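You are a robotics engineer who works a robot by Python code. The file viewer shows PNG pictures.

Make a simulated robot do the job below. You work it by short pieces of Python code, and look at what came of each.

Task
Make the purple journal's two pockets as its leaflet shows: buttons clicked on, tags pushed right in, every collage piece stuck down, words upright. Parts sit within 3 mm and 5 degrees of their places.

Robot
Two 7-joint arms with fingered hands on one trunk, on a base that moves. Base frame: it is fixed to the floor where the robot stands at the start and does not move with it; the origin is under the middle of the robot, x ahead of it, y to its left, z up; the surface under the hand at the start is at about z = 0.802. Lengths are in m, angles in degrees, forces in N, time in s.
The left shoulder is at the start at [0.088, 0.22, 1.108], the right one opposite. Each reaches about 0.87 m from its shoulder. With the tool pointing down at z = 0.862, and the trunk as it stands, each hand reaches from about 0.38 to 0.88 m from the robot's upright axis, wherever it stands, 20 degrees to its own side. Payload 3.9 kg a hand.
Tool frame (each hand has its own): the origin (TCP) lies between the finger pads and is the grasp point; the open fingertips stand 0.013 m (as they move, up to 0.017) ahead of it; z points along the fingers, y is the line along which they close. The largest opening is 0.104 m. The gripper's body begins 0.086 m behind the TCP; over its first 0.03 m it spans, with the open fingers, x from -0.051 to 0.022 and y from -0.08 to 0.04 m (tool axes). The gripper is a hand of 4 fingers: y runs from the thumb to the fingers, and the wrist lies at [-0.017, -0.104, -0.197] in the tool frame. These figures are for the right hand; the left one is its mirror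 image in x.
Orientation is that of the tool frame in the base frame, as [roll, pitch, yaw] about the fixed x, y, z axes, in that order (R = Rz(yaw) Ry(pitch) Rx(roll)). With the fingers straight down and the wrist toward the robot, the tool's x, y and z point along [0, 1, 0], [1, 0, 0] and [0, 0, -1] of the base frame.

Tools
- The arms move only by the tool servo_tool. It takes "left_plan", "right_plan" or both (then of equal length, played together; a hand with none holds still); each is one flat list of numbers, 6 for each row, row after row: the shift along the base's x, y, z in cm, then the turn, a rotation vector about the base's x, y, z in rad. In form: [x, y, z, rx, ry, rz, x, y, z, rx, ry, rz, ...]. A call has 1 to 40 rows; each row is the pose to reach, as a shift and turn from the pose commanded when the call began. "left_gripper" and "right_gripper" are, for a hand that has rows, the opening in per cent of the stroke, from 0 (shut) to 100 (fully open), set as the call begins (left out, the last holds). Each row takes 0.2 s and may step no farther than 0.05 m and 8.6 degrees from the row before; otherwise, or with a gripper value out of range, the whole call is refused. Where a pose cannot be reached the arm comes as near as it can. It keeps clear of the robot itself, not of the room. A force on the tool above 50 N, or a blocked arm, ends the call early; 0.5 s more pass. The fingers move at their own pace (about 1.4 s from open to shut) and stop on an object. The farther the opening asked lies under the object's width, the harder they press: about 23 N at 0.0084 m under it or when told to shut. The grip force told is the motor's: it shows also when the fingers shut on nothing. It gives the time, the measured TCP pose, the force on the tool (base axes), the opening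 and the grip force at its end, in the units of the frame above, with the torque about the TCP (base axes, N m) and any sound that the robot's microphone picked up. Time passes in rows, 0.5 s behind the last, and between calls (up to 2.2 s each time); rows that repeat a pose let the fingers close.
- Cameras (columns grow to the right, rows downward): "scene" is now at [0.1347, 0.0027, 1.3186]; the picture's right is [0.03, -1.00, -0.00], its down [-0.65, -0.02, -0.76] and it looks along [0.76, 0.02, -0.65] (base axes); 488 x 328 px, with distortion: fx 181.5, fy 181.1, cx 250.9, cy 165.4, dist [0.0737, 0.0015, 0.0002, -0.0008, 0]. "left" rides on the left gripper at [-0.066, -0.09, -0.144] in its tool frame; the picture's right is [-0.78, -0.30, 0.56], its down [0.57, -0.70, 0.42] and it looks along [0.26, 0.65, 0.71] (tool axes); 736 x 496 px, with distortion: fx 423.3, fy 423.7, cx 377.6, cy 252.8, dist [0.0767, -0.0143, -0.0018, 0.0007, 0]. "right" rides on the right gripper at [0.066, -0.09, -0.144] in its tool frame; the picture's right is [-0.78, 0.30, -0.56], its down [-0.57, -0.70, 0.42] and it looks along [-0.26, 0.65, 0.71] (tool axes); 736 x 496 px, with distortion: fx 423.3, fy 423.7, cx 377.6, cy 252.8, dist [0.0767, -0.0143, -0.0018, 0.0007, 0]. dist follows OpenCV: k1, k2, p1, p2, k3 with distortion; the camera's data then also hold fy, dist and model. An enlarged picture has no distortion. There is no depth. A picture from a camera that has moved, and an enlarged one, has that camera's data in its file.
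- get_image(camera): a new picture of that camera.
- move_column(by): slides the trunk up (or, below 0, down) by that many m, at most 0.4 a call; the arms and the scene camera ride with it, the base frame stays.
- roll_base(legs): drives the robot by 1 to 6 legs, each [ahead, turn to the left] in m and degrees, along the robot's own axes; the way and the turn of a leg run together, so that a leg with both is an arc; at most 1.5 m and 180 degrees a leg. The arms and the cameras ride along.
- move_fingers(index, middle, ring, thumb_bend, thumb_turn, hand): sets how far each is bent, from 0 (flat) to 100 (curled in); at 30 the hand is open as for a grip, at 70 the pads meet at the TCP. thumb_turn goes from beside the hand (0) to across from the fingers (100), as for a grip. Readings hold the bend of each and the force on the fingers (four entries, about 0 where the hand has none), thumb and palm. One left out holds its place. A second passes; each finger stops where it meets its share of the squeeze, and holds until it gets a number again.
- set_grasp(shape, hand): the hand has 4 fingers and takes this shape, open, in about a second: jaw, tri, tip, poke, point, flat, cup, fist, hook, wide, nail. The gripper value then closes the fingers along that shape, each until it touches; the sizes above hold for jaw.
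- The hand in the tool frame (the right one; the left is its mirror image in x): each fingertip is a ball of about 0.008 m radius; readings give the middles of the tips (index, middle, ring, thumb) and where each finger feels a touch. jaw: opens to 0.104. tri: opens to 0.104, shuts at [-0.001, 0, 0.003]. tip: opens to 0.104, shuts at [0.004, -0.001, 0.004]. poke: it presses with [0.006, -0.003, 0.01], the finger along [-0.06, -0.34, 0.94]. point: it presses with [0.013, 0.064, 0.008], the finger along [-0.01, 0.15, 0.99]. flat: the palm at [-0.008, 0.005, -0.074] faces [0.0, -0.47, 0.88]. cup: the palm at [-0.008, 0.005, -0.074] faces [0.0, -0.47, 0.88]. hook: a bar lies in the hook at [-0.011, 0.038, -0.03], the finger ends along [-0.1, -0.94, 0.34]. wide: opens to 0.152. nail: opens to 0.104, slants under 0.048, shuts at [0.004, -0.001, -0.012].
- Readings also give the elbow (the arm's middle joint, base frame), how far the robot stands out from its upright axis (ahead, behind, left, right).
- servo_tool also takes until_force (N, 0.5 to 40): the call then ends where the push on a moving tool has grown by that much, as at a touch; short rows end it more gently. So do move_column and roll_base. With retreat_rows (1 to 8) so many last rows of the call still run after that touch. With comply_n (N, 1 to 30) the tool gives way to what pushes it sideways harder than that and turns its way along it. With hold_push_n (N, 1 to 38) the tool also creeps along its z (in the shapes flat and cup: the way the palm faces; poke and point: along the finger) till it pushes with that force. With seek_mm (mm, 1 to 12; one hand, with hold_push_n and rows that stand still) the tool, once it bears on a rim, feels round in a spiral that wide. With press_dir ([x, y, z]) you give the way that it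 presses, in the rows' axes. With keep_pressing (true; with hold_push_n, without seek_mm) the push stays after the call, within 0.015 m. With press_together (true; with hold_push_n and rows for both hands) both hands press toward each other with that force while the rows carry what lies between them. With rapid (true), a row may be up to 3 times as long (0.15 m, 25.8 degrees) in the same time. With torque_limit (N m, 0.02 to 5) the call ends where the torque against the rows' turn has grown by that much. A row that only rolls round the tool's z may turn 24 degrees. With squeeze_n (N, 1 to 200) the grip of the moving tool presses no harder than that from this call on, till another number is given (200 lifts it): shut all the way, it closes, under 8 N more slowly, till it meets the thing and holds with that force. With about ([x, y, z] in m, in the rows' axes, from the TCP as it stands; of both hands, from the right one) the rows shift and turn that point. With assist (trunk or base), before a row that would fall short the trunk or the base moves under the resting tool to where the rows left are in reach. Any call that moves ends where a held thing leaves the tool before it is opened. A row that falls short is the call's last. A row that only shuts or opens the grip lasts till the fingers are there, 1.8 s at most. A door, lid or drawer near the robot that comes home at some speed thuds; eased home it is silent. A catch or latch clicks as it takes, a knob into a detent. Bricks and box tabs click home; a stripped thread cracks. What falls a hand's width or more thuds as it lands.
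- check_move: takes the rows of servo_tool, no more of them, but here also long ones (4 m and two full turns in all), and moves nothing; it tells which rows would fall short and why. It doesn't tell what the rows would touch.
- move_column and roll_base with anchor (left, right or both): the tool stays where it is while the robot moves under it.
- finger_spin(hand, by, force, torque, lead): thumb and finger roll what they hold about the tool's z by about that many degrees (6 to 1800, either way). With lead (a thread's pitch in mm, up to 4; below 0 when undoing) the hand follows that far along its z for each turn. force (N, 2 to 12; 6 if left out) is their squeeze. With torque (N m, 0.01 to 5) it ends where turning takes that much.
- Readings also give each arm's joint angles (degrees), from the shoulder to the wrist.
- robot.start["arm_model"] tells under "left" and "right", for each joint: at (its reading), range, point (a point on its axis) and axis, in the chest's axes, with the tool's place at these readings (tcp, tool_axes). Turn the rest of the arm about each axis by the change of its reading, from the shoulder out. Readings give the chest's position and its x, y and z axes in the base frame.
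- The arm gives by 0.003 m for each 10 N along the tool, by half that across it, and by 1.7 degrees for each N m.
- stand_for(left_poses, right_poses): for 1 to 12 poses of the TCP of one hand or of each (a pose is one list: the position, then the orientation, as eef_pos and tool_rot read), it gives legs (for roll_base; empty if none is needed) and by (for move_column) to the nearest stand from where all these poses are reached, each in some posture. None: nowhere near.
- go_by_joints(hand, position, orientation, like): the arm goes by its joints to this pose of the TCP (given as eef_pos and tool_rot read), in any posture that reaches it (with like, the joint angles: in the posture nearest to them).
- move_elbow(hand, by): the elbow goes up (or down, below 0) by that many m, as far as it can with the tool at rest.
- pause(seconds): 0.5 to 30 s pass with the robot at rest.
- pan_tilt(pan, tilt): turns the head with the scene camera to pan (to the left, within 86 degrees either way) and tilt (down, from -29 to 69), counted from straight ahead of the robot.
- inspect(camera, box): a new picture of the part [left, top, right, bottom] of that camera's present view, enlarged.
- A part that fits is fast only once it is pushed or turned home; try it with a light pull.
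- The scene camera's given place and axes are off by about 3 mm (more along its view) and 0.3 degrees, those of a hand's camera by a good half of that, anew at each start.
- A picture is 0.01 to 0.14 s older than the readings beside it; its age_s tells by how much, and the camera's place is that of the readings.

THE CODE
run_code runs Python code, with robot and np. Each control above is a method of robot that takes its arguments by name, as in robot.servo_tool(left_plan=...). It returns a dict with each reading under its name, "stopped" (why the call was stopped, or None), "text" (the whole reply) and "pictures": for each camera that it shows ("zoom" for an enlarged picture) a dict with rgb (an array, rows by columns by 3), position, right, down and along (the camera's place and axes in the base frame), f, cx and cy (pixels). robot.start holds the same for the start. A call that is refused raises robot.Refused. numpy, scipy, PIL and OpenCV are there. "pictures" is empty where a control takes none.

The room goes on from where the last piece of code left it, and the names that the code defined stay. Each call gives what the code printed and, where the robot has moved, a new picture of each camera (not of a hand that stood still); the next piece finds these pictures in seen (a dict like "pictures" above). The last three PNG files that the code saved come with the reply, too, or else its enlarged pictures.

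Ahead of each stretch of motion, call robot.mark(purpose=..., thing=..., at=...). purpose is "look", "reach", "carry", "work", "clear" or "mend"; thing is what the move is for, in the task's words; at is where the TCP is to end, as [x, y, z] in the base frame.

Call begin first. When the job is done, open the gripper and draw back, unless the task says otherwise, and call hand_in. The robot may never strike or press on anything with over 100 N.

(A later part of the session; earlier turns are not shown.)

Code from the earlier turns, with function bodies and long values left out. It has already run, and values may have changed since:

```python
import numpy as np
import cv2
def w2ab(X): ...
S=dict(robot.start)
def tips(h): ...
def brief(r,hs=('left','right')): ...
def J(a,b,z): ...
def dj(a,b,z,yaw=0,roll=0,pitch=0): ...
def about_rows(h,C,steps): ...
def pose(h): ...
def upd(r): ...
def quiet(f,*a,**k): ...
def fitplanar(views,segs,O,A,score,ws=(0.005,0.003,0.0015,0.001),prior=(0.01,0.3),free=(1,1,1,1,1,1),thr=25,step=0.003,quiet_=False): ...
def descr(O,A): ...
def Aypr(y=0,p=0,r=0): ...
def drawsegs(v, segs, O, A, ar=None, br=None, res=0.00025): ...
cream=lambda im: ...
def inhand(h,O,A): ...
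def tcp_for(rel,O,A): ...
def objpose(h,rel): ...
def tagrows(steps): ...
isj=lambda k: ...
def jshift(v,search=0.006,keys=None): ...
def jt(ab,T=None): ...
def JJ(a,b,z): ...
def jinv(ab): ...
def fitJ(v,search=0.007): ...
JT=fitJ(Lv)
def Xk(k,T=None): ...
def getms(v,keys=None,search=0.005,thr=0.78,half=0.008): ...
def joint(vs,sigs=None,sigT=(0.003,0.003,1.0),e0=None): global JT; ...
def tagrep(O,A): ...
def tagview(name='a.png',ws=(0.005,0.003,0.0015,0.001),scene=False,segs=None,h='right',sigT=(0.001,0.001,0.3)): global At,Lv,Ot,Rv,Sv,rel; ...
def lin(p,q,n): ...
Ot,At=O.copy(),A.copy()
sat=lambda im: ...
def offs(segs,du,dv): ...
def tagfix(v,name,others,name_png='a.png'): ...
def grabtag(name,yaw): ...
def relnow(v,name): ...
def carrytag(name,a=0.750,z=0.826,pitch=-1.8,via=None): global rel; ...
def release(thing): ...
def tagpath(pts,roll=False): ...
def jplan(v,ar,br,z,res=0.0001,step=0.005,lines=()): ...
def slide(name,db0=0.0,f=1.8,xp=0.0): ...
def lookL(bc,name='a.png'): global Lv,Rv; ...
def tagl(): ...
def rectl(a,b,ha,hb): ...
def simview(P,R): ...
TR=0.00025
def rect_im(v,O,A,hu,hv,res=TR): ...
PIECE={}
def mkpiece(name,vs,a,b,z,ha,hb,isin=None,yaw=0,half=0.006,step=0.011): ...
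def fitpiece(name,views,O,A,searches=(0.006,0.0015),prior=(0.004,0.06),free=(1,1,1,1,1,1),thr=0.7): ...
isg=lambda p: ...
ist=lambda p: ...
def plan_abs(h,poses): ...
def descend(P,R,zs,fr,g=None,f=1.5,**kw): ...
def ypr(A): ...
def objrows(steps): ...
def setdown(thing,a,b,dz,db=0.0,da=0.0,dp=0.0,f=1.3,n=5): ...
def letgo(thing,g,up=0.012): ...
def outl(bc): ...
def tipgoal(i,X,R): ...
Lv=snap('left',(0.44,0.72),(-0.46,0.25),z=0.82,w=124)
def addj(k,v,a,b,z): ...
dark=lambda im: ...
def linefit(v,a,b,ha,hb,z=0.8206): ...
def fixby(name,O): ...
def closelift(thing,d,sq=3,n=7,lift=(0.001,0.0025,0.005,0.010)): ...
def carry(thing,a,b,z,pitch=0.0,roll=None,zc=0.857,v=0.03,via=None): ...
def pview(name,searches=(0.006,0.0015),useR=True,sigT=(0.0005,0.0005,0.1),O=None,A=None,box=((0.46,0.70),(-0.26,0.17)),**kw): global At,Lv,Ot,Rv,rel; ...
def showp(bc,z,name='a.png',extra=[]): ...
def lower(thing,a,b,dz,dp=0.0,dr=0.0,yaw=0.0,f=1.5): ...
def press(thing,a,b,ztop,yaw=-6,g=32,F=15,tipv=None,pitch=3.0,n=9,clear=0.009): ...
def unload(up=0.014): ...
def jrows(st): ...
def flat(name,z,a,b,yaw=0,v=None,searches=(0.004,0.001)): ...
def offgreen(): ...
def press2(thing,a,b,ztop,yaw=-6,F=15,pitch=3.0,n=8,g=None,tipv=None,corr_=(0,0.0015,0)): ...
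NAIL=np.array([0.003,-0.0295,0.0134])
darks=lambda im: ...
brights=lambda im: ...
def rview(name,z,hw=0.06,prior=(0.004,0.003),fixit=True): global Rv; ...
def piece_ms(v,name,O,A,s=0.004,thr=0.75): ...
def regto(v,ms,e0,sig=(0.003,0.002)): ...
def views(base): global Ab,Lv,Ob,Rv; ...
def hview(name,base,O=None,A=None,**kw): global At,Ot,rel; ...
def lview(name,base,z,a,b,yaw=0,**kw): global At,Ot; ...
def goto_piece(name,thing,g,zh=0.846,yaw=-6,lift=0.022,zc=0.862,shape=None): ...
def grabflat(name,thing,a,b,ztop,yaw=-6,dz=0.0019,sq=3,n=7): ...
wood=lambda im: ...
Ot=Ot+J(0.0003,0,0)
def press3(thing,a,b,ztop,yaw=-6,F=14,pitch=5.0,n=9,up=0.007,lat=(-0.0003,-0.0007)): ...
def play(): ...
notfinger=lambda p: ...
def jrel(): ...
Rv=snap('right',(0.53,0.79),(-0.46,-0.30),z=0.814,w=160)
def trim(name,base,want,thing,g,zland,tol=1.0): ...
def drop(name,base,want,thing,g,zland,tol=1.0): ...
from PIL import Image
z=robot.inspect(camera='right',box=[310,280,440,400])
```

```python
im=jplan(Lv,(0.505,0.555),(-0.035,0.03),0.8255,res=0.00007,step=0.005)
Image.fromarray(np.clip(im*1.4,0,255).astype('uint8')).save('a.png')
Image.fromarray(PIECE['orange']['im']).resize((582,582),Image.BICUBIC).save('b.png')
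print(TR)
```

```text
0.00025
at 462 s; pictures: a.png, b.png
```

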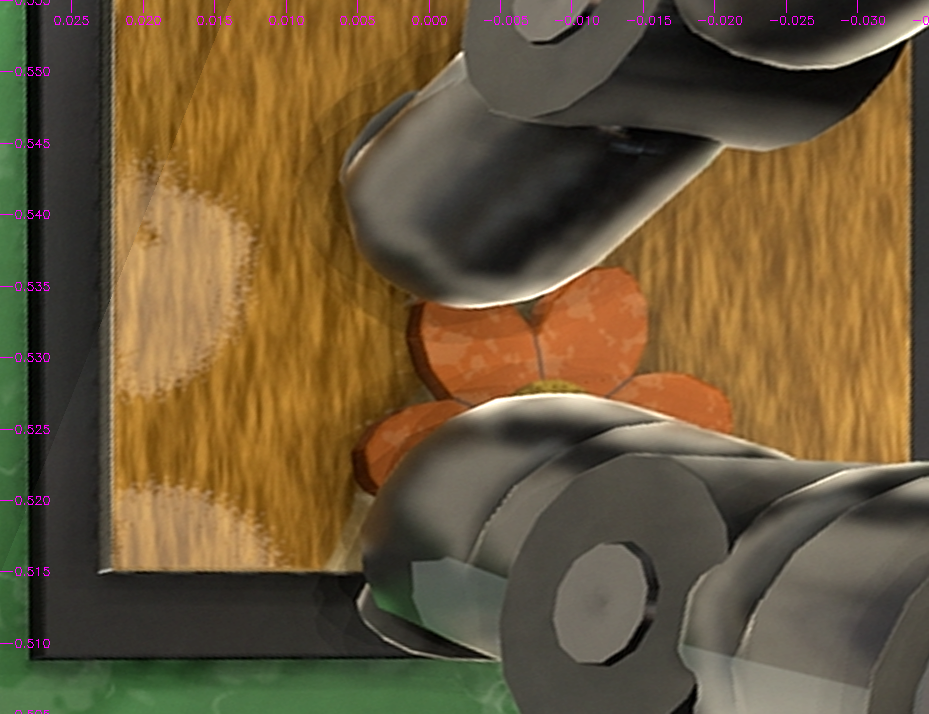

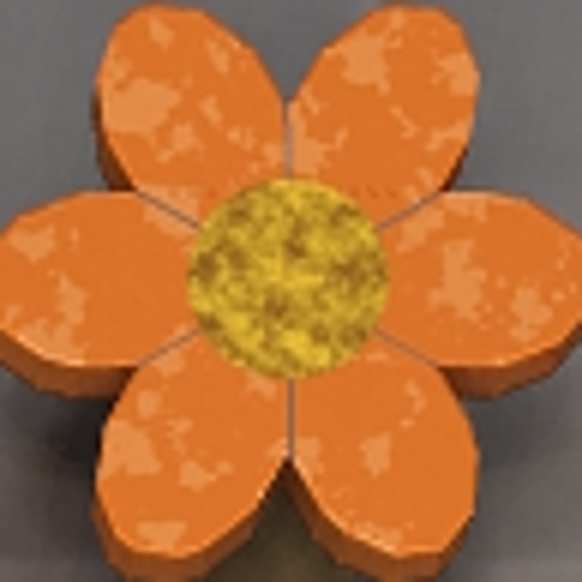

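```python
z=robot.inspect(camera='left',box=[535,195,570,232])
T0=PIECE['orange']['im'].astype(np.float32)
def flowerpatch(v,a,b,yaw,z=0.8255,mirror=False):
    A=Aypr(JT[2]+yaw)
    im=rect_im(v,JJ(a,b,z),A,0.012,0.012).astype(np.float32)
    return im[:,::-1] if mirror else im
def feat(im):
    f=im[...,2]/(im[...,0]+1)+im[...,1]/(im[...,0]+1); return f
def omask(im):
    r=im[...,1]/(im[...,0]+1); m=(r>0.35)&(r<0.60)&(im[...,0]>70)&(im[...,2]/(im[...,0]+1)<0.42)
    return cv2.erode(m.astype('uint8'),np.ones((3,3)))>0
print(T0.shape,flowerpatch(Lv,0.5243,-0.0083,6).shape)
FT=feat(T0); MT=cv2.erode((((T0[...,1]/(T0[...,0]+1))<0.68)&(T0[...,0]>170)).astype('uint8'),np.ones((5,5)))>0
# visible petal polygon mask in j coords
def vismask(a,b,yaw,mirror):
    n=T0.shape[0]; I,Jx=np.mgrid[:n,:n]; u=(n//2-I)*TR; w=(n//2-Jx)*TR; c,s=np.cos(np.radians(yaw)),np.sin(np.radians(yaw))
    aa=a+c*u-s*w; bb=b+s*u+c*w
    m=((aa>0.5282)&(aa<0.533))|((bb<-0.010)&(aa>0.5282)&(aa<0.5335+(-0.010-bb)*0.5))|((bb<-0.016)&(aa>0.526)&(aa<0.529))
    return m[:,::-1] if mirror else m
out=[]
for mirror in (False,True):
  for k in range(6):
    best=(-1,)
    for da in (-0.0004,-0.0002,0,0.0002,0.0004):
      for db in (-0.0004,-0.0002,0,0.0002,0.0004):
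        for dy in (4,6,8):
            p=flowerpatch(Lv,0.5243+da,-0.0083+db,dy+60*k,mirror=mirror); m=MT&vismask(0.5243+da,-0.0083+db,dy+60*k,mirror)
            c=np.corrcoef(feat(p)[m],FT[m])[0,1]
            if c>best[0]: best=(round(c,2),da,db,dy,m.sum())
    print(mirror,k*60,best)
im=jplan(Lv,(0.518,0.539),(-0.023,0.007),0.8255,res=0.00004,step=0); f=feat(im.astype(np.float32))
Image.fromarray(np.clip((f-0.6)/0.35*255,0,255).astype('uint8')).save('a.png')
Image.fromarray(np.clip((FT-0.6)/0.4*255,0,255).astype('uint8')).resize((606,606),Image.BICUBIC).save('b.png')
```

```text
(97, 97, 3) (97, 97, 3)
False 0 (np.float64(0.82), -0.0004, -0.0004, 8, np.int64(1131))
False 60 (np.float64(0.25), -0.0004, -0.0002, 8, np.int64(1085))
False 120 (np.float64(0.07), 0.0004, -0.0002, 4, np.int64(1119))
False 180 (np.float64(0.2), -0.0004, -0.0004, 4, np.int64(1052))
False 240 (np.float64(0.18), 0.0002, 0.0002, 6, np.int64(1155))
False 300 (np.float64(0.29), -0.0004, 0.0004, 6, np.int64(1073))
True 0 (np.float64(0.32), -0.0004, -0.0002, 4, np.int64(1114))
True 60 (np.float64(0.08), 0.0004, 0.0002, 8, np.int64(1090))
True 120 (np.float64(0.33), -0.0004, -0.0004, 4, np.int64(1108))
True 180 (np.float64(0.11), 0, -0.0004, 4, np.int64(1089))
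True 240 (np.float64(0.16), -0.0004, 0, 8, np.int64(1139))
True 300 (np.float64(0.15), -0.0004, -0.0004, 8, np.int64(1139))
at 462 s; pictures: a.png, b.png
```

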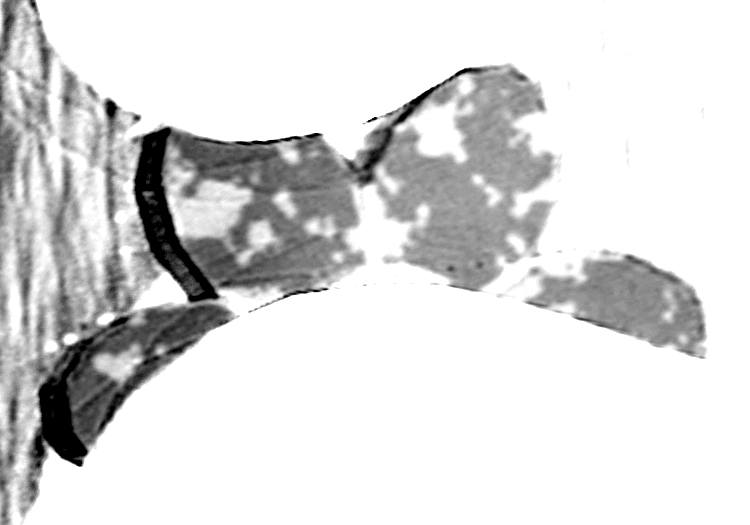

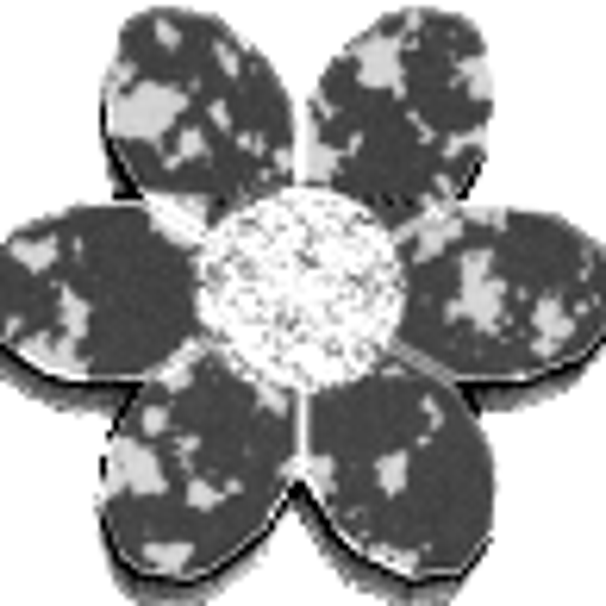

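```python
g=robot.get_image(camera='right'); print({k:v for k,v in g.items() if k not in('pictures','text')}.keys()); print(g['text'][:600])
Image.fromarray(g['pictures']['right']['rgb']).save('a.png')
```

```text
dict_keys(['stopped', 'taken'])
taken
at 462 s; pictures: a.png
```

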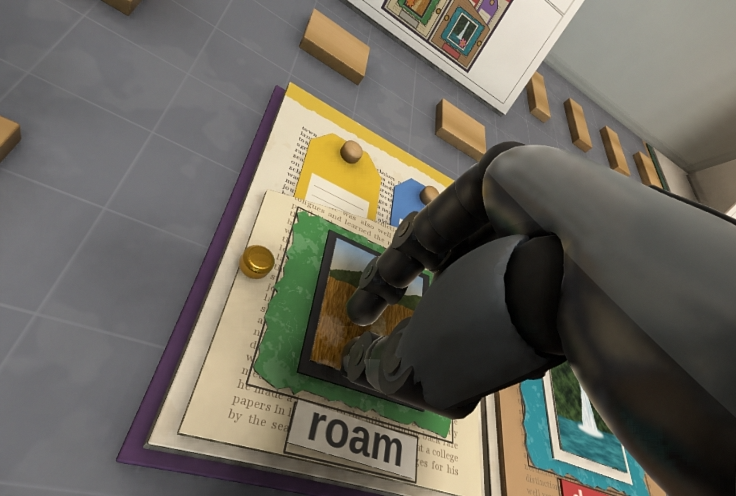

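```python
def tipmid(): 
    t=tips('right')[[0,3]]; return t.mean(0)
def tipinfo():
    t=np.array([jinv(w2ab(x)) for x in tips('right')[[0,3]]]); d=t[0]-t[1]
    print('tips(j)',np.round(t,4).tolist(),'mid',np.round(t.mean(0),4),'line %.1f deg, dz %.1f mm'%(np.degrees(np.arctan2(d[1],d[0])),d[2]*1000)); return t
t=tipinfo(); C=tipmid(); q=w2ab(JJ(0.5239,-0.0087,0.8358))-w2ab(C); print(q)
robot.mark(purpose='mend',thing='orange flower',at=list(pose('right')[0]+J(*q)))
st=[(q[0]*k,q[1]*k,q[2]*kz,0,0,-3.0*k) for k,kz in ((0.35,0.1),(0.75,0.4),(1,0.75),(1,1))]
r=upd(robot.servo_tool(right_plan=about_rows('right',C,[dj(*s) for s in st]),right_gripper=4.5)); brief(r,['right']); print(S['right_fingertips'])
views('green'); tipinfo()
im=jplan(Lv,(0.505,0.555),(-0.035,0.03),0.8255,res=0.00008,step=0.005); Image.fromarray(np.clip(im*1.4,0,255).astype('uint8')).save('a.png')
im=jplan(Rv,(0.505,0.555),(-0.035,0.03),0.8255,res=0.00008,step=0.005); Image.fromarray(np.clip(im*1.4,0,255).astype('uint8')).save('b.png')
```

```text
tips(j) [[0.5388, 0.0089, 0.8415], [0.517, 0.0058, 0.8427]] mid [0.5279 0.0073 0.8421] line 8.1 deg, dz -1.2 mm
[-0.00419314 -0.01598697 -0.00631627]
right ab [ 0.5209 -0.0102  0.8387] rot [176.4, -2.4, 88.7] F [-1.1, -0.3, 0.0] gap 0.0037 gf 0.1 ff [0.1, 0.0, 0.1, 0.0, 0.0, 0.0]
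  > right joints allow a turn about the tool's z of: [10.0, -240.0]
[[0.007, 0.009, 0.0045], [-0.0117, -0.0041, -0.046], [-0.0293, -0.0071, -0.054], [-0.0004, -0.0113, 0.003]]
Traceback (most recent call last):
  File "code188", line 23, in views
    pview(None,useR=False)
    ~~~~~^^^^^^^^^^^^^^^^^
  File "code167", line 9, in pview
    Lv=snap('left',box[0],box[1],z=0.82,w=124); Lv.extra=LREF.extra.copy(); vs=[Lv]
  File "code25", line 5, in snap
    if cam!='scene': rebase(v,S[cam+'_eef_pos'],S[cam+'_tool_rot'])
                     ~~~~~~^^^^^^^^^^^^^^^^^^^^^^^^^^^^^^^^^^^^^^^^
  File "code22", line 5, in rebase
    R=Rot.from_euler('xyz',e,degrees=True).as_matrix(); t,A=MT[v.cam]; v.tcp=(np.array(P,float),R)
                                                            ~~^^^^^^^
IndexError: only integers, slices (`:`), ellipsis (`...`), numpy.newaxis (`None`) and integer or boolean arrays are valid indices
at 463 s; pictures: scene, right, 6808_zoom.png, 6809_zoom.png, 6810_zoom.png
```

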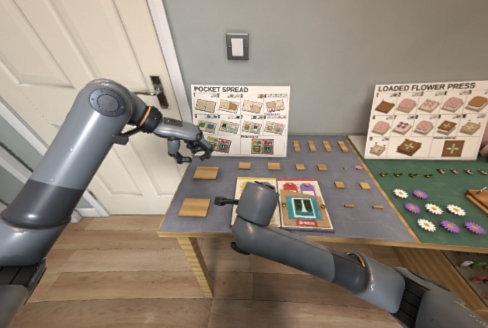

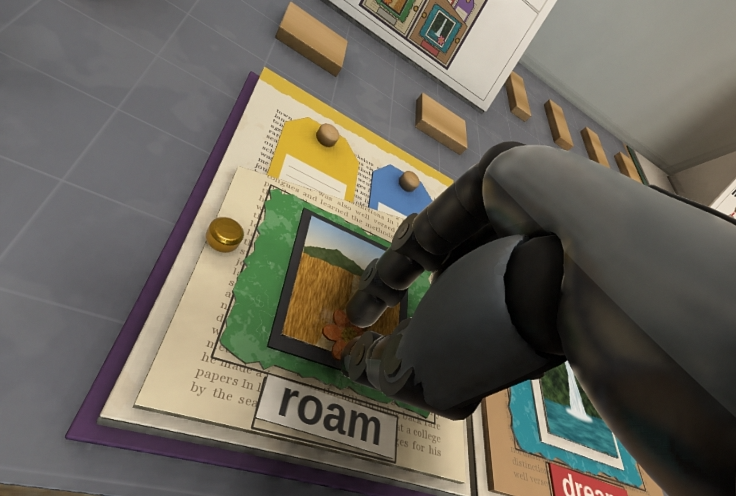

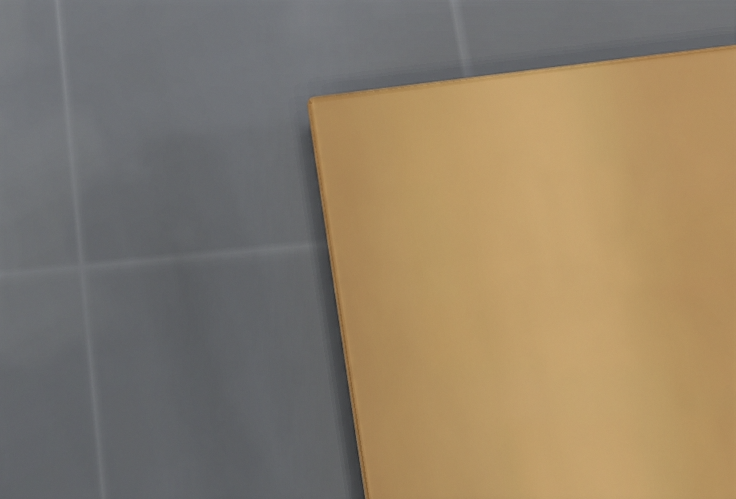

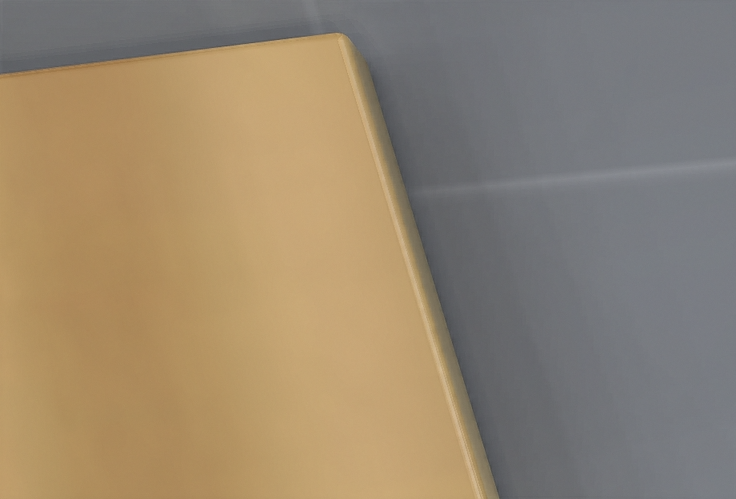

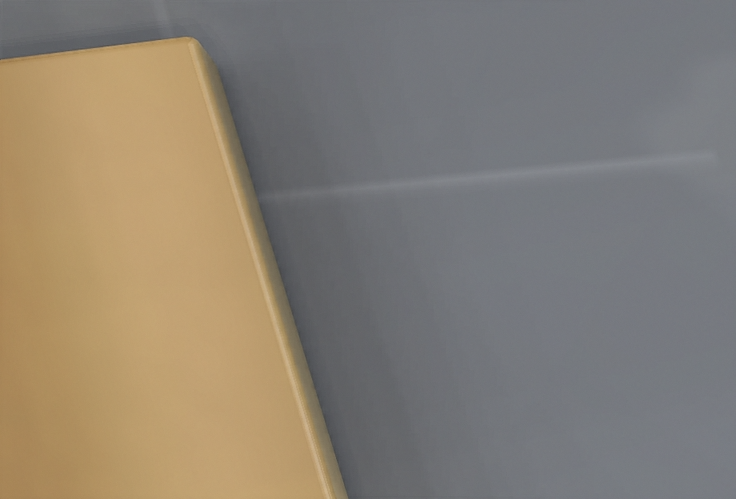

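```python
import types
MT={}
for v_ in (Lv,Rv):
    P_,R_=v_.tcp; p_=v_.raw[0]; B_=np.array([p_['right'],p_['down'],p_['along']])
    MT[v_.cam]=(R_.T@(np.array(p_['position'])-P_),B_@R_)
print(MT)
def held():
    ff=S['right_finger forces']; return S['right_finger_gap']>0.006 and ff[0]>1 and ff[4]>1
views('green'); tipinfo()
def show2(ar,br,z,res=0.00008,gain=1.4,lines=()):
    for v_,n_ in ((Lv,'a.png'),(Rv,'b.png')):
        Image.fromarray(np.clip(jplan(v_,ar,br,z,res=res,step=0.005,lines=lines)*gain,0,255).astype('uint8')).save(n_)
show2((0.505,0.555),(-0.035,0.03),0.8255)
```

```text
{'left': (array([-0.066, -0.09 , -0.144]), array([[-0.7753, -0.297 ,  0.5573],
       [ 0.5735, -0.7008,  0.4245],
       [ 0.2643,  0.6487,  0.7138]])), 'right': (array([ 0.066, -0.09 , -0.144]), array([[-0.7753,  0.297 , -0.5573],
       [-0.5735, -0.7008,  0.4245],
       [-0.2643,  0.6487,  0.7138]]))}
JT [-3.86  0.67] -0.72
  left n 8 nj 2 extra [ 0.2 -0.5  1.1] [-0.11 -0.04 -0.1 ] med 0.22 outl [('qN9', 1.7)]
patches [('left', 7, 0.02)] at [ 0.5434 -0.0061  0.8219] yaw -0.35 pitch 0.00 roll 0.00
right n 5 extra [ 2.6  0.9 -1. ] [-0.03  0.05  0.07] med 0.06
right n 6 extra [ 2.6  0.9 -1.1] [-0.02  0.04  0.05] med 0.04
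right true [ 0.5196 -0.0124  0.8404] minus reading [-1.3 -2.2  1.7]
base(j) [ 0.5462 -0.0072] 0.37
tips(j) [[0.5332, -0.0088, 0.8368], [0.5117, -0.0117, 0.8367]] mid [ 0.5225 -0.0103  0.8368] line 7.5 deg, dz 0.1 mm
at 463 s; pictures: a.png, b.png
```

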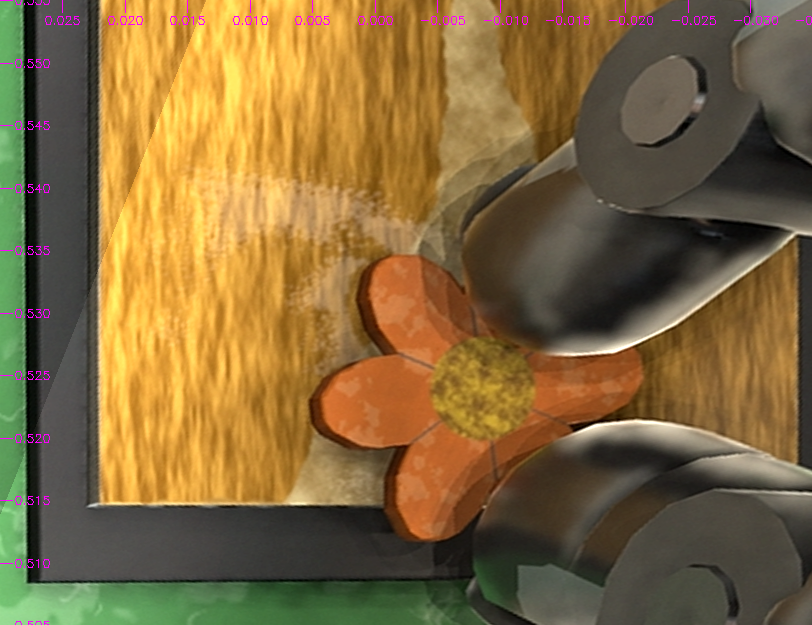

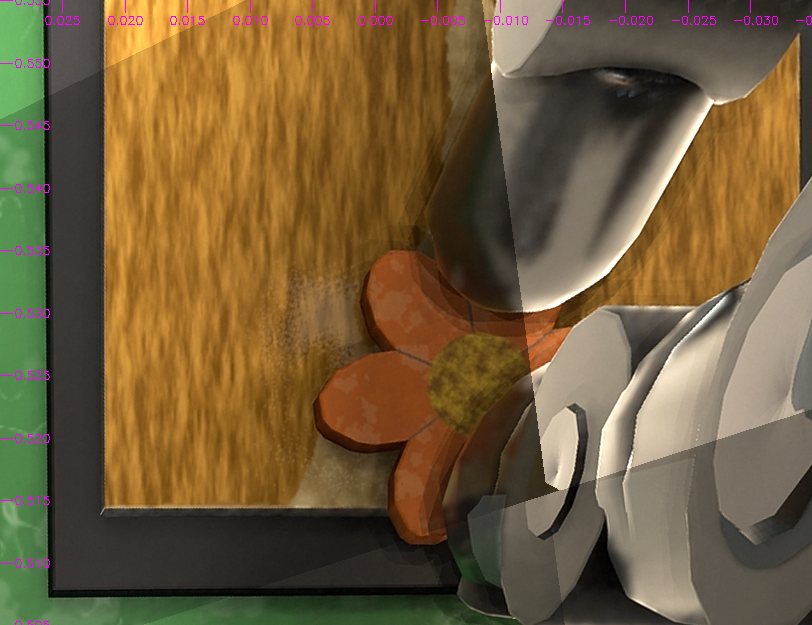

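```python
C=tipmid(); q=w2ab(JJ(0.5243,-0.0085,0.8318))-w2ab(C); print(q)
robot.mark(purpose='mend',thing='orange flower',at=list(pose('right')[0]+J(*q)))
st=[(q[0]*k,q[1]*k,q[2]*kz) for k,kz in ((0.7,0.15),(1,0.35),(1,0.55),(1,0.7),(1,0.85),(1,1))]
r=upd(robot.servo_tool(right_plan=jrows(st),until_force=1.5)); brief(r,['right'])
views('green'); tipinfo()
def flfit(name,a,b,yaw,z=0.8255,vs=None):
    global Ot,At
    Ot,At=fitpiece(name,vs or [Lv,Rv],JJ(a,b,z),Aypr(JT[2]+yaw),searches=(0.003,0.001),free=(1,1,0,0,0,1),thr=0.6,prior=(0.004,0.2))
    print('centre(j)',np.round(jinv(w2ab(Ot))[:2],4),'yaw(j) %.2f'%(ypr(At)[0]-JT[2]),'rel base',np.round(jrel()[:2],1))
flfit('orange',0.524,-0.0085,7.5)
show2((0.505,0.555),(-0.035,0.03),0.8255)
```

```text
[ 0.00185889  0.00174377 -0.00496244]
right ab [ 0.5221 -0.0077  0.8374] rot [176.4, -2.4, 88.6] F [0.3, 0.0, 0.6] gap 0.0042 gf 0.1 ff [0.2, 0.0, 0.0, 0.1, 0.5, 0.1]
STOPPED: stopped in row 4 (right hand): the force on the tool changed by as much as was asked; the commanded pose now lies on the row's line, as far along as the tool got
  > right_touch: [-, -, -, [-0.0002, -0.0118, 0.011]]
  > right joints allow a turn about the tool's z of: [10.0, -230.0]
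  > stopped in row 4 (right hand): the force on the tool changed by as much as was asked; the commanded pose now lies on the row's line, as far along as the tool got
JT [-3.9   0.66] -0.75
  left n 8 nj 2 extra [ 0.3 -0.4  1.1] [-0.11 -0.04 -0.1 ] med 0.17 outl [('qN9', 1.6)]
patches [('left', 7, 0.02)] at [ 0.5433 -0.006   0.8219] yaw -0.35 pitch 0.00 roll 0.00
right n 6 extra [ 2.2  0.5 -0.3] [-0.02  0.03  0.04] med 0.04
right n 7 extra [ 2.2  0.5 -0.3] [-0.01  0.02  0.03] med 0.03
right true [ 0.5216 -0.0097  0.8386] minus reading [-0.4 -1.9  1.2]
base(j) [ 0.5462 -0.0071] 0.39
tips(j) [[0.5352, -0.0061, 0.8349], [0.5137, -0.0089, 0.8348]] mid [ 0.5244 -0.0075  0.8349] line 7.5 deg, dz 0.1 mm
patches [('left', 3, 0.04), ('right', 1, 0.33)] at [ 0.5206 -0.007   0.8255] yaw 6.28 pitch 0.00 roll 0.00
centre(j) [ 0.5235 -0.0084] yaw(j) 7.03 rel base [-22.7  -1.3]
at 464 s; pictures: scene, right, a.png, b.png
```

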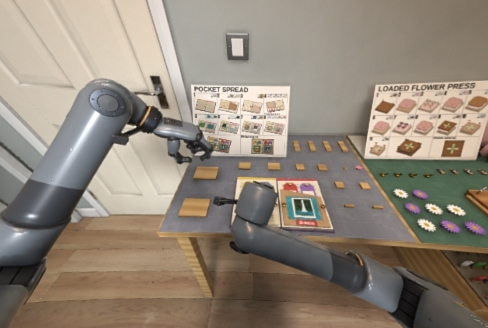

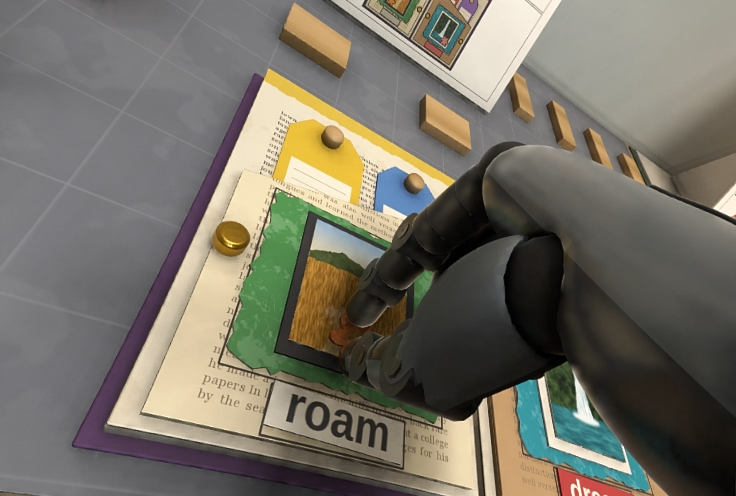

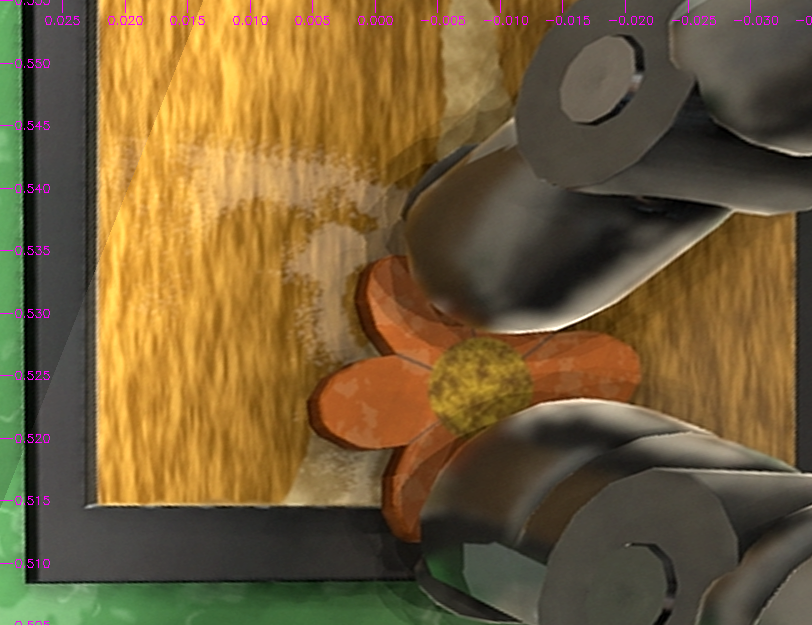

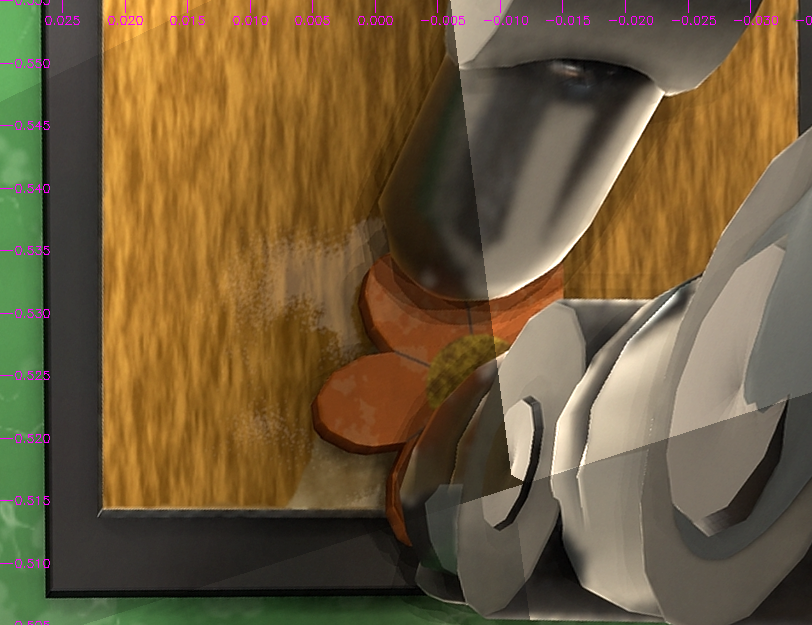

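```python
C=JJ(0.5237,-0.0084,0.8255)
robot.mark(purpose='mend',thing='orange flower',at=list(pose('right')[0]+J(0.0012,0.0185,0)))
st=[(0,0,0,0,0,0.7),(0,0,0,0,0,1.3),(0,0,0,0,0,1.3)]+[(0.0013*k,0.0185*k,0,-7*k,0,1.3) for k in (0.06,0.16,0.3,0.45,0.6,0.75,0.88,0.96,1.0)]
r=upd(robot.servo_tool(right_plan=about_rows('right',C,[dj(*s) for s in st]),hold_push_n=2)); brief(r,['right'])
views('green'); tipinfo()
show2((0.505,0.555),(-0.03,0.035),0.8255)
```

```text
right ab [0.5231 0.0105 0.8359] rot [177.8, -2.1, 81.7] F [0.6, 0.0, 4.1] gap 0.0051 gf 0.1 ff [2.0, 0.0, 0.1, 0.1, 1.6, 0.0]
  > right_touch: [[0.0057, 0.0102, 0.0131], -, -, [0.0029, -0.014, 0.013]]
  > right joints allow a turn about the tool's z of: [0.0, -220.0]
JT [-3.86  0.66] -0.74
  left n 8 nj 2 extra [ 0.1 -0.4  1. ] [-0.11 -0.04 -0.1 ] med 0.17 outl [('qN9', 1.8)]
patches [('left', 6, 0.03)] at [ 0.5433 -0.006   0.8219] yaw -0.39 pitch 0.00 roll 0.00
right n 3 extra [2.4 1.2 0.1] [-0.01  0.03  0.05] med 0.06
right n 3 extra [ 2.4  1.2 -0. ] [-0.01  0.02  0.02] med 0.04
right true [0.5221 0.0081 0.8367] minus reading [-1.1 -2.4  0.8]
base(j) [ 0.5461 -0.0071] 0.35
tips(j) [[0.5358, 0.0105, 0.8328], [0.5141, 0.0102, 0.8333]] mid [0.5249 0.0103 0.833 ] line 0.7 deg, dz -0.4 mm
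at 467 s; pictures: scene, right, a.png, b.png
```

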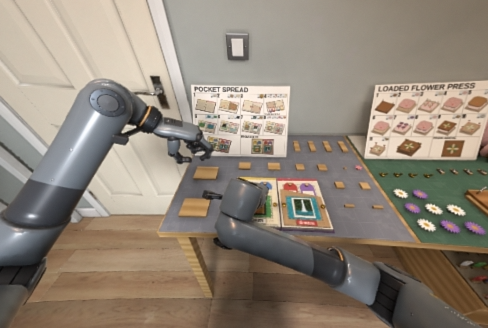

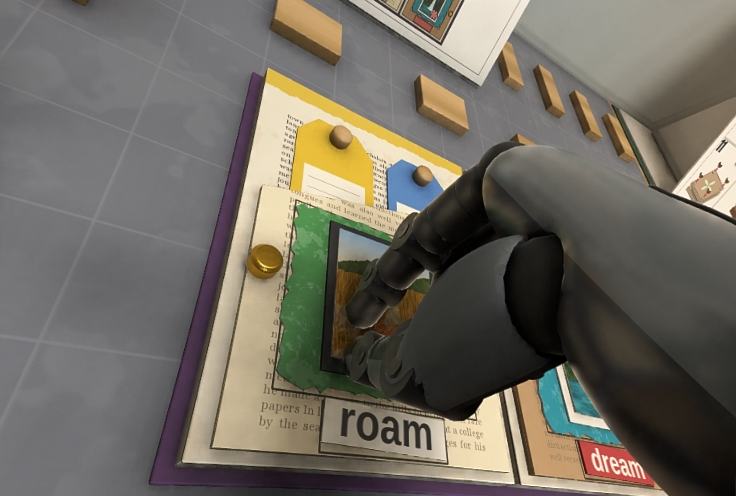

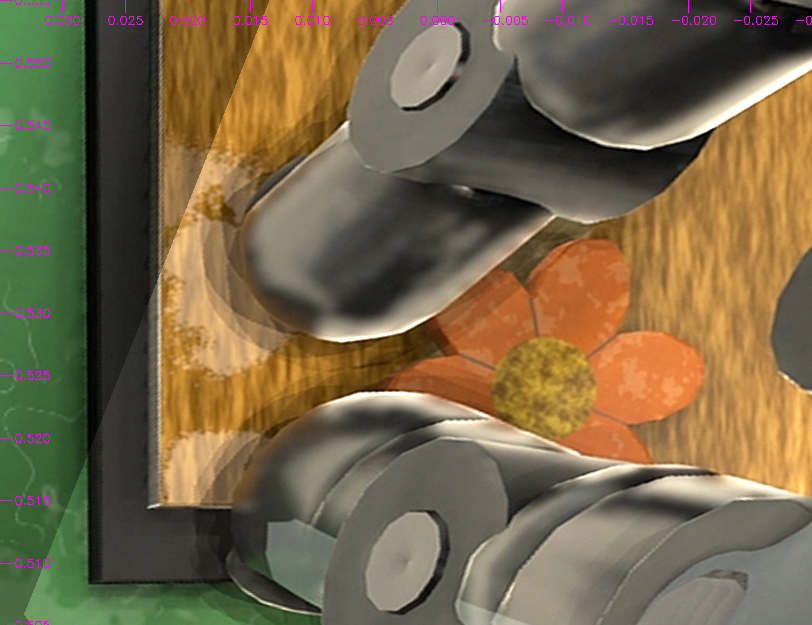

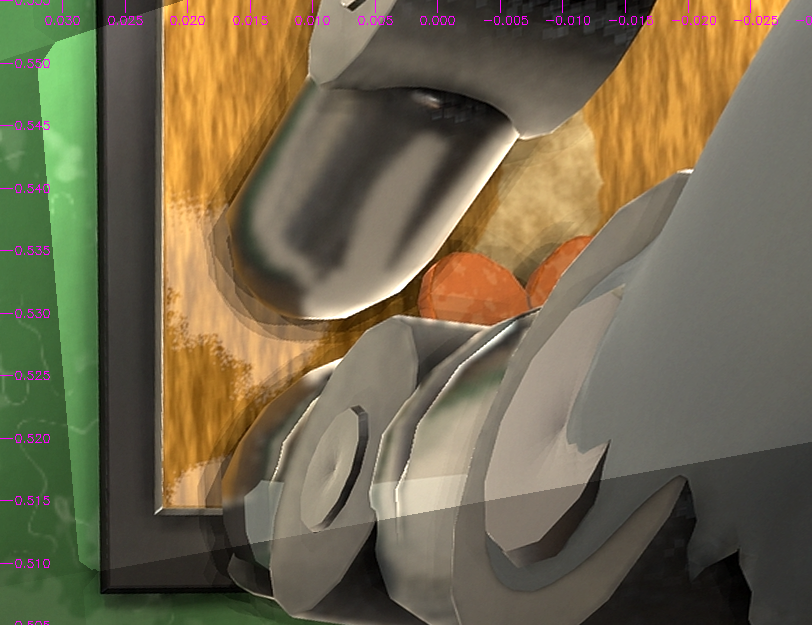

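```python
fs=[(v.__code__.co_filename,k) for k,v in globals().items() if isinstance(v,types.FunctionType) and v.__code__.co_filename.startswith('code')]
fs.sort(key=lambda x:int(x[0][4:])); print(fs)
import linecache
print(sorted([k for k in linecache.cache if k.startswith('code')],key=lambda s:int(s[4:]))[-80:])
```

```text
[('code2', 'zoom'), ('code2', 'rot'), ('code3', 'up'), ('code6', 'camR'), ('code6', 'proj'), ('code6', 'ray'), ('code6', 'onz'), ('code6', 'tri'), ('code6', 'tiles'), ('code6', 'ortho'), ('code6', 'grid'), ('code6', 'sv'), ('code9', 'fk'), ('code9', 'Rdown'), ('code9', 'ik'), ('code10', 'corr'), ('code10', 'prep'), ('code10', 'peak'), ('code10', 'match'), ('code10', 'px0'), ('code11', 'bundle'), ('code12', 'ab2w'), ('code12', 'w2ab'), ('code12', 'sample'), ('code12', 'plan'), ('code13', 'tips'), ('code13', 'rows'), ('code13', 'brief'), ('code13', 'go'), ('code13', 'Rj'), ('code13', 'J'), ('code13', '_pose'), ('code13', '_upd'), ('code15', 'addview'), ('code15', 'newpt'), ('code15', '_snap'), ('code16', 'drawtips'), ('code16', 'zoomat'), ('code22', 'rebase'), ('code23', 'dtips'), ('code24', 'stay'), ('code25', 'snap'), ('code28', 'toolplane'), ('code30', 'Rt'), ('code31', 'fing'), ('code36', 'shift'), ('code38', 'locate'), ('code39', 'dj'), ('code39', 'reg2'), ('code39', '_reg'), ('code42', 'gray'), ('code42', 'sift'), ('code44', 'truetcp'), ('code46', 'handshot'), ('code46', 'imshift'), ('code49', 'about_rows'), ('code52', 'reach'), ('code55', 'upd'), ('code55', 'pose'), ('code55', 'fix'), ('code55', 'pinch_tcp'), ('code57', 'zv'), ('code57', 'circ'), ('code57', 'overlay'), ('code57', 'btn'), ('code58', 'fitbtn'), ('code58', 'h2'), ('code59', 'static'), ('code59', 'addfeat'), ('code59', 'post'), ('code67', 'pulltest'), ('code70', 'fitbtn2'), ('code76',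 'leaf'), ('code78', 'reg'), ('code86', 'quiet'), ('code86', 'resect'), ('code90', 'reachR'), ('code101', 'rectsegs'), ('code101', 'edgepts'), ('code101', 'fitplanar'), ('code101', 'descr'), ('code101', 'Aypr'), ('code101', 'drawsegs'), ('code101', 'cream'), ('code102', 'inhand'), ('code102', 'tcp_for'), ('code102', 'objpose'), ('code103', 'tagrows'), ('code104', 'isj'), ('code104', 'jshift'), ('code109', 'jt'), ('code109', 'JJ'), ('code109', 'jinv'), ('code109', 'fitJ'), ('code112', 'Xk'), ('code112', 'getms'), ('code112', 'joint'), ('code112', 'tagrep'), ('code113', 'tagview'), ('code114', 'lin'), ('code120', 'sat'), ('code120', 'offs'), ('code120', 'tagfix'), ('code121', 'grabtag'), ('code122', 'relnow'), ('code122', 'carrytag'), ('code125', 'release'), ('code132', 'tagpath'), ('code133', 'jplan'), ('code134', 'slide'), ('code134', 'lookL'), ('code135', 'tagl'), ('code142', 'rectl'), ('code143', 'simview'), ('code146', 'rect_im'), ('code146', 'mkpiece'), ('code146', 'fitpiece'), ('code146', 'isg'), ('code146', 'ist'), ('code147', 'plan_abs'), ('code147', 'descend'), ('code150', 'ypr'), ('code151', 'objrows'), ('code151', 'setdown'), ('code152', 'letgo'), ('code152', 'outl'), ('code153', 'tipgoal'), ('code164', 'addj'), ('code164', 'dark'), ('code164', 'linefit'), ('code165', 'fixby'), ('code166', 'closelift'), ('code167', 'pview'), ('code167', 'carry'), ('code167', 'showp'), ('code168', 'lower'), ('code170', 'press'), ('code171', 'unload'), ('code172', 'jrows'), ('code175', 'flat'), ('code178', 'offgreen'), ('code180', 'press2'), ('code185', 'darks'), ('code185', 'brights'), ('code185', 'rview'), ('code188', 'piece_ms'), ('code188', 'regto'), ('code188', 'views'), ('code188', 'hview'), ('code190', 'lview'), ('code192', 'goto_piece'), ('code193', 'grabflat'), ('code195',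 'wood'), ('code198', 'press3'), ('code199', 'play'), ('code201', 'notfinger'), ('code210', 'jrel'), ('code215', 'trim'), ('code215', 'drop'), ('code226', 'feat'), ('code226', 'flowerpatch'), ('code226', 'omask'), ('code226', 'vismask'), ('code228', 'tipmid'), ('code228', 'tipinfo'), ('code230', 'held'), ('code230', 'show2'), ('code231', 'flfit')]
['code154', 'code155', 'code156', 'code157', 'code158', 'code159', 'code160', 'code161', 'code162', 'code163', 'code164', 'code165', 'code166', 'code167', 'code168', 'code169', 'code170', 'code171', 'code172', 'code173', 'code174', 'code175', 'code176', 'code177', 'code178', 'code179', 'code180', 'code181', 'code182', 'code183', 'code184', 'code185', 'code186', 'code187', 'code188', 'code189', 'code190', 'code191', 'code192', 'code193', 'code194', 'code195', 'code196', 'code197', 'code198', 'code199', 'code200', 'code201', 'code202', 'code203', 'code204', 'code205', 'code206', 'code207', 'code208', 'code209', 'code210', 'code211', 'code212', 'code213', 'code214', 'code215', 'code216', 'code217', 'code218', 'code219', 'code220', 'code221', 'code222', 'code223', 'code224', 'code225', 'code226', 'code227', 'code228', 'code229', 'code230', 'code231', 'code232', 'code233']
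at 467 s; pictures: none, as the robot has not moved
```

```python
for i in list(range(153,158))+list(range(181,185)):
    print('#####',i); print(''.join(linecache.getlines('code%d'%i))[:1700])
print(NAIL)
z=robot.inspect(camera='left',box=[330,240,430,400]); Image.fromarray(z['pictures']['zoom']['rgb']).save('a.png')
z=robot.inspect(camera='left',box=[520,195,600,260]); Image.fromarray(np.clip(z['pictures']['zoom']['rgb']*1.5,0,255).astype('uint8')).save('b.png')
```

```text
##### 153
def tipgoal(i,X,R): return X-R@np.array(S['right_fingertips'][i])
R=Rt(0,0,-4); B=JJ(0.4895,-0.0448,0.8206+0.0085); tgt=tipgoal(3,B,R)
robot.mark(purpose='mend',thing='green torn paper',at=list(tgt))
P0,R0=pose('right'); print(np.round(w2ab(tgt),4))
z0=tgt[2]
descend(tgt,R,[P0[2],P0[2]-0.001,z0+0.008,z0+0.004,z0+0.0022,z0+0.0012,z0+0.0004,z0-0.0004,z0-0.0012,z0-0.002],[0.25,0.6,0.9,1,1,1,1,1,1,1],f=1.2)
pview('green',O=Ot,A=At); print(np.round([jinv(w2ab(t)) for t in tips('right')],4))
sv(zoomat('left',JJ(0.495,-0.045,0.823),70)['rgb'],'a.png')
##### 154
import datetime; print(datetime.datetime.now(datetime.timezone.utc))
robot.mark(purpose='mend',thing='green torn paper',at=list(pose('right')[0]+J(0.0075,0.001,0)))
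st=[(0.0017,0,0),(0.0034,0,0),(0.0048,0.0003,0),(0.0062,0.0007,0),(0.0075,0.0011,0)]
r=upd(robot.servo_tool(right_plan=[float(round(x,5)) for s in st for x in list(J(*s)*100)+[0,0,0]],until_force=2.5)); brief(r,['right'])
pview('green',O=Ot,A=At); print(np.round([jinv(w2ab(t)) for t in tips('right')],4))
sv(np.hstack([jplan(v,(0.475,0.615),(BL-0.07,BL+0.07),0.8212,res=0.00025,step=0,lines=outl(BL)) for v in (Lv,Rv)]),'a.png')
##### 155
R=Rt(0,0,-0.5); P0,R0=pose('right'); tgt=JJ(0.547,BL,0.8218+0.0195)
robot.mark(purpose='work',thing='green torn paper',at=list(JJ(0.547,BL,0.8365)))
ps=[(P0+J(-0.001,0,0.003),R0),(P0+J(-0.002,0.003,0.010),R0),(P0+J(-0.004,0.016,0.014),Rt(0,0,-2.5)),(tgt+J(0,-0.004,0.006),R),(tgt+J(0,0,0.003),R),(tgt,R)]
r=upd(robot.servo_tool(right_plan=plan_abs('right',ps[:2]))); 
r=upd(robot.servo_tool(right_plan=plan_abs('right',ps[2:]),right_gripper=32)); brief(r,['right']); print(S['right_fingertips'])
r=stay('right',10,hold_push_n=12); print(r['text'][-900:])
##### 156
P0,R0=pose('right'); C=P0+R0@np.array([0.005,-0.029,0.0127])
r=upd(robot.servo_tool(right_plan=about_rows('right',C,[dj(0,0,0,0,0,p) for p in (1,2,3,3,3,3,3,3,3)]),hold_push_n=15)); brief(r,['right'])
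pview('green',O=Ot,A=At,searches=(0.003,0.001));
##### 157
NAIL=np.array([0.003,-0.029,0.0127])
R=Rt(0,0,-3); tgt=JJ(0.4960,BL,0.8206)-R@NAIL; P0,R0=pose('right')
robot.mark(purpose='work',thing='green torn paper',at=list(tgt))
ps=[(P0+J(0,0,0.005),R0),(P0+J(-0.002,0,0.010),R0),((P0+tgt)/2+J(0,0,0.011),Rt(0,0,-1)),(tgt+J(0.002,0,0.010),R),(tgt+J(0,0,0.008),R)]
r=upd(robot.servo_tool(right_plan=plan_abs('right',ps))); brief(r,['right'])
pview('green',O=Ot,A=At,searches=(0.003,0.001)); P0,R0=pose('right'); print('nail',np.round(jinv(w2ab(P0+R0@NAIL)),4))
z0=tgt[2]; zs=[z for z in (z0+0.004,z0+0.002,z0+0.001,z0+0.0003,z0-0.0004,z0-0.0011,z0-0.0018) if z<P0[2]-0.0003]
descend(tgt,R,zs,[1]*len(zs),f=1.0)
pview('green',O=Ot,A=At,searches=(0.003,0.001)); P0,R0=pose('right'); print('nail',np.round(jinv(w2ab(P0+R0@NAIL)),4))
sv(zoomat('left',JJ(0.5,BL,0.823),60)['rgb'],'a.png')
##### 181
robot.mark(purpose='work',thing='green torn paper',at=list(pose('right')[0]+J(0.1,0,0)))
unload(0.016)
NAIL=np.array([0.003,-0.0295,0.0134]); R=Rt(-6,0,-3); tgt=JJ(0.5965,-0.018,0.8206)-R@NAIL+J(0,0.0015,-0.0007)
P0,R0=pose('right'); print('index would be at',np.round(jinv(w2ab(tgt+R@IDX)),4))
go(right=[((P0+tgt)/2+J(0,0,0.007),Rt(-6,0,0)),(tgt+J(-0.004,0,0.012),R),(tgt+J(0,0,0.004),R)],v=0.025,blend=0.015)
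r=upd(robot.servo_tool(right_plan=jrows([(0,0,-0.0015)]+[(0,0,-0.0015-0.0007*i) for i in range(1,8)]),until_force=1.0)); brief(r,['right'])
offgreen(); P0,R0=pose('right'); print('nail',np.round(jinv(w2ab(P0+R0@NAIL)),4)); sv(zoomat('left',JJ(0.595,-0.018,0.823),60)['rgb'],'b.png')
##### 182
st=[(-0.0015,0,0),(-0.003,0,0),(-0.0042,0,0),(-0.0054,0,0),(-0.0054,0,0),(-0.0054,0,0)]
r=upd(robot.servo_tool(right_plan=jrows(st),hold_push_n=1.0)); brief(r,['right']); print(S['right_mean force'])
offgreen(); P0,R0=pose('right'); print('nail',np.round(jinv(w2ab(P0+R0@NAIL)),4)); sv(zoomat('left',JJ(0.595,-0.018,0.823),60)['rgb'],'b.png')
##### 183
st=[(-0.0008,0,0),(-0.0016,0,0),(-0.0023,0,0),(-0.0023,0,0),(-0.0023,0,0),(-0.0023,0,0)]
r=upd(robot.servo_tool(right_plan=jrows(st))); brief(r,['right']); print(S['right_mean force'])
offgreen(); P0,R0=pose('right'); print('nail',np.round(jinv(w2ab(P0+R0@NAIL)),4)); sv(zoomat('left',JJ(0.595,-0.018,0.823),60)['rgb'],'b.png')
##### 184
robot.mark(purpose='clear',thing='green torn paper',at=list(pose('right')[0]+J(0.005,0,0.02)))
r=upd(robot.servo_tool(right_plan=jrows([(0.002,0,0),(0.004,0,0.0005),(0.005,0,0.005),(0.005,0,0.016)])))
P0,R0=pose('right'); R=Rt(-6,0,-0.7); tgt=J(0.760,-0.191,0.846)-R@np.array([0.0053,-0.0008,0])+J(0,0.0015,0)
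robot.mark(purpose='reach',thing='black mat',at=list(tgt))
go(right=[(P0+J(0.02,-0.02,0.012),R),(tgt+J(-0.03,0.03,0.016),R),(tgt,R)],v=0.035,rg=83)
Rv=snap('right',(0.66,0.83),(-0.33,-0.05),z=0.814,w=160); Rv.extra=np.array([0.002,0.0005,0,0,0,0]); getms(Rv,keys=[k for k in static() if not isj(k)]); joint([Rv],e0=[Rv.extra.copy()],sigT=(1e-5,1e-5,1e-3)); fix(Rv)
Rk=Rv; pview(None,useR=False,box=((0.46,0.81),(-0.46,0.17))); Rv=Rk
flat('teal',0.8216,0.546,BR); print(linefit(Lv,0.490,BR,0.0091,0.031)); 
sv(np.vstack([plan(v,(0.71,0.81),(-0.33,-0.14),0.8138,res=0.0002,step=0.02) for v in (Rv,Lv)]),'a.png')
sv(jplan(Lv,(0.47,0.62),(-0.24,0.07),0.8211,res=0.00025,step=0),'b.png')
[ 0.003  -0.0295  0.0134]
at 467 s; pictures: a.png, b.png
```

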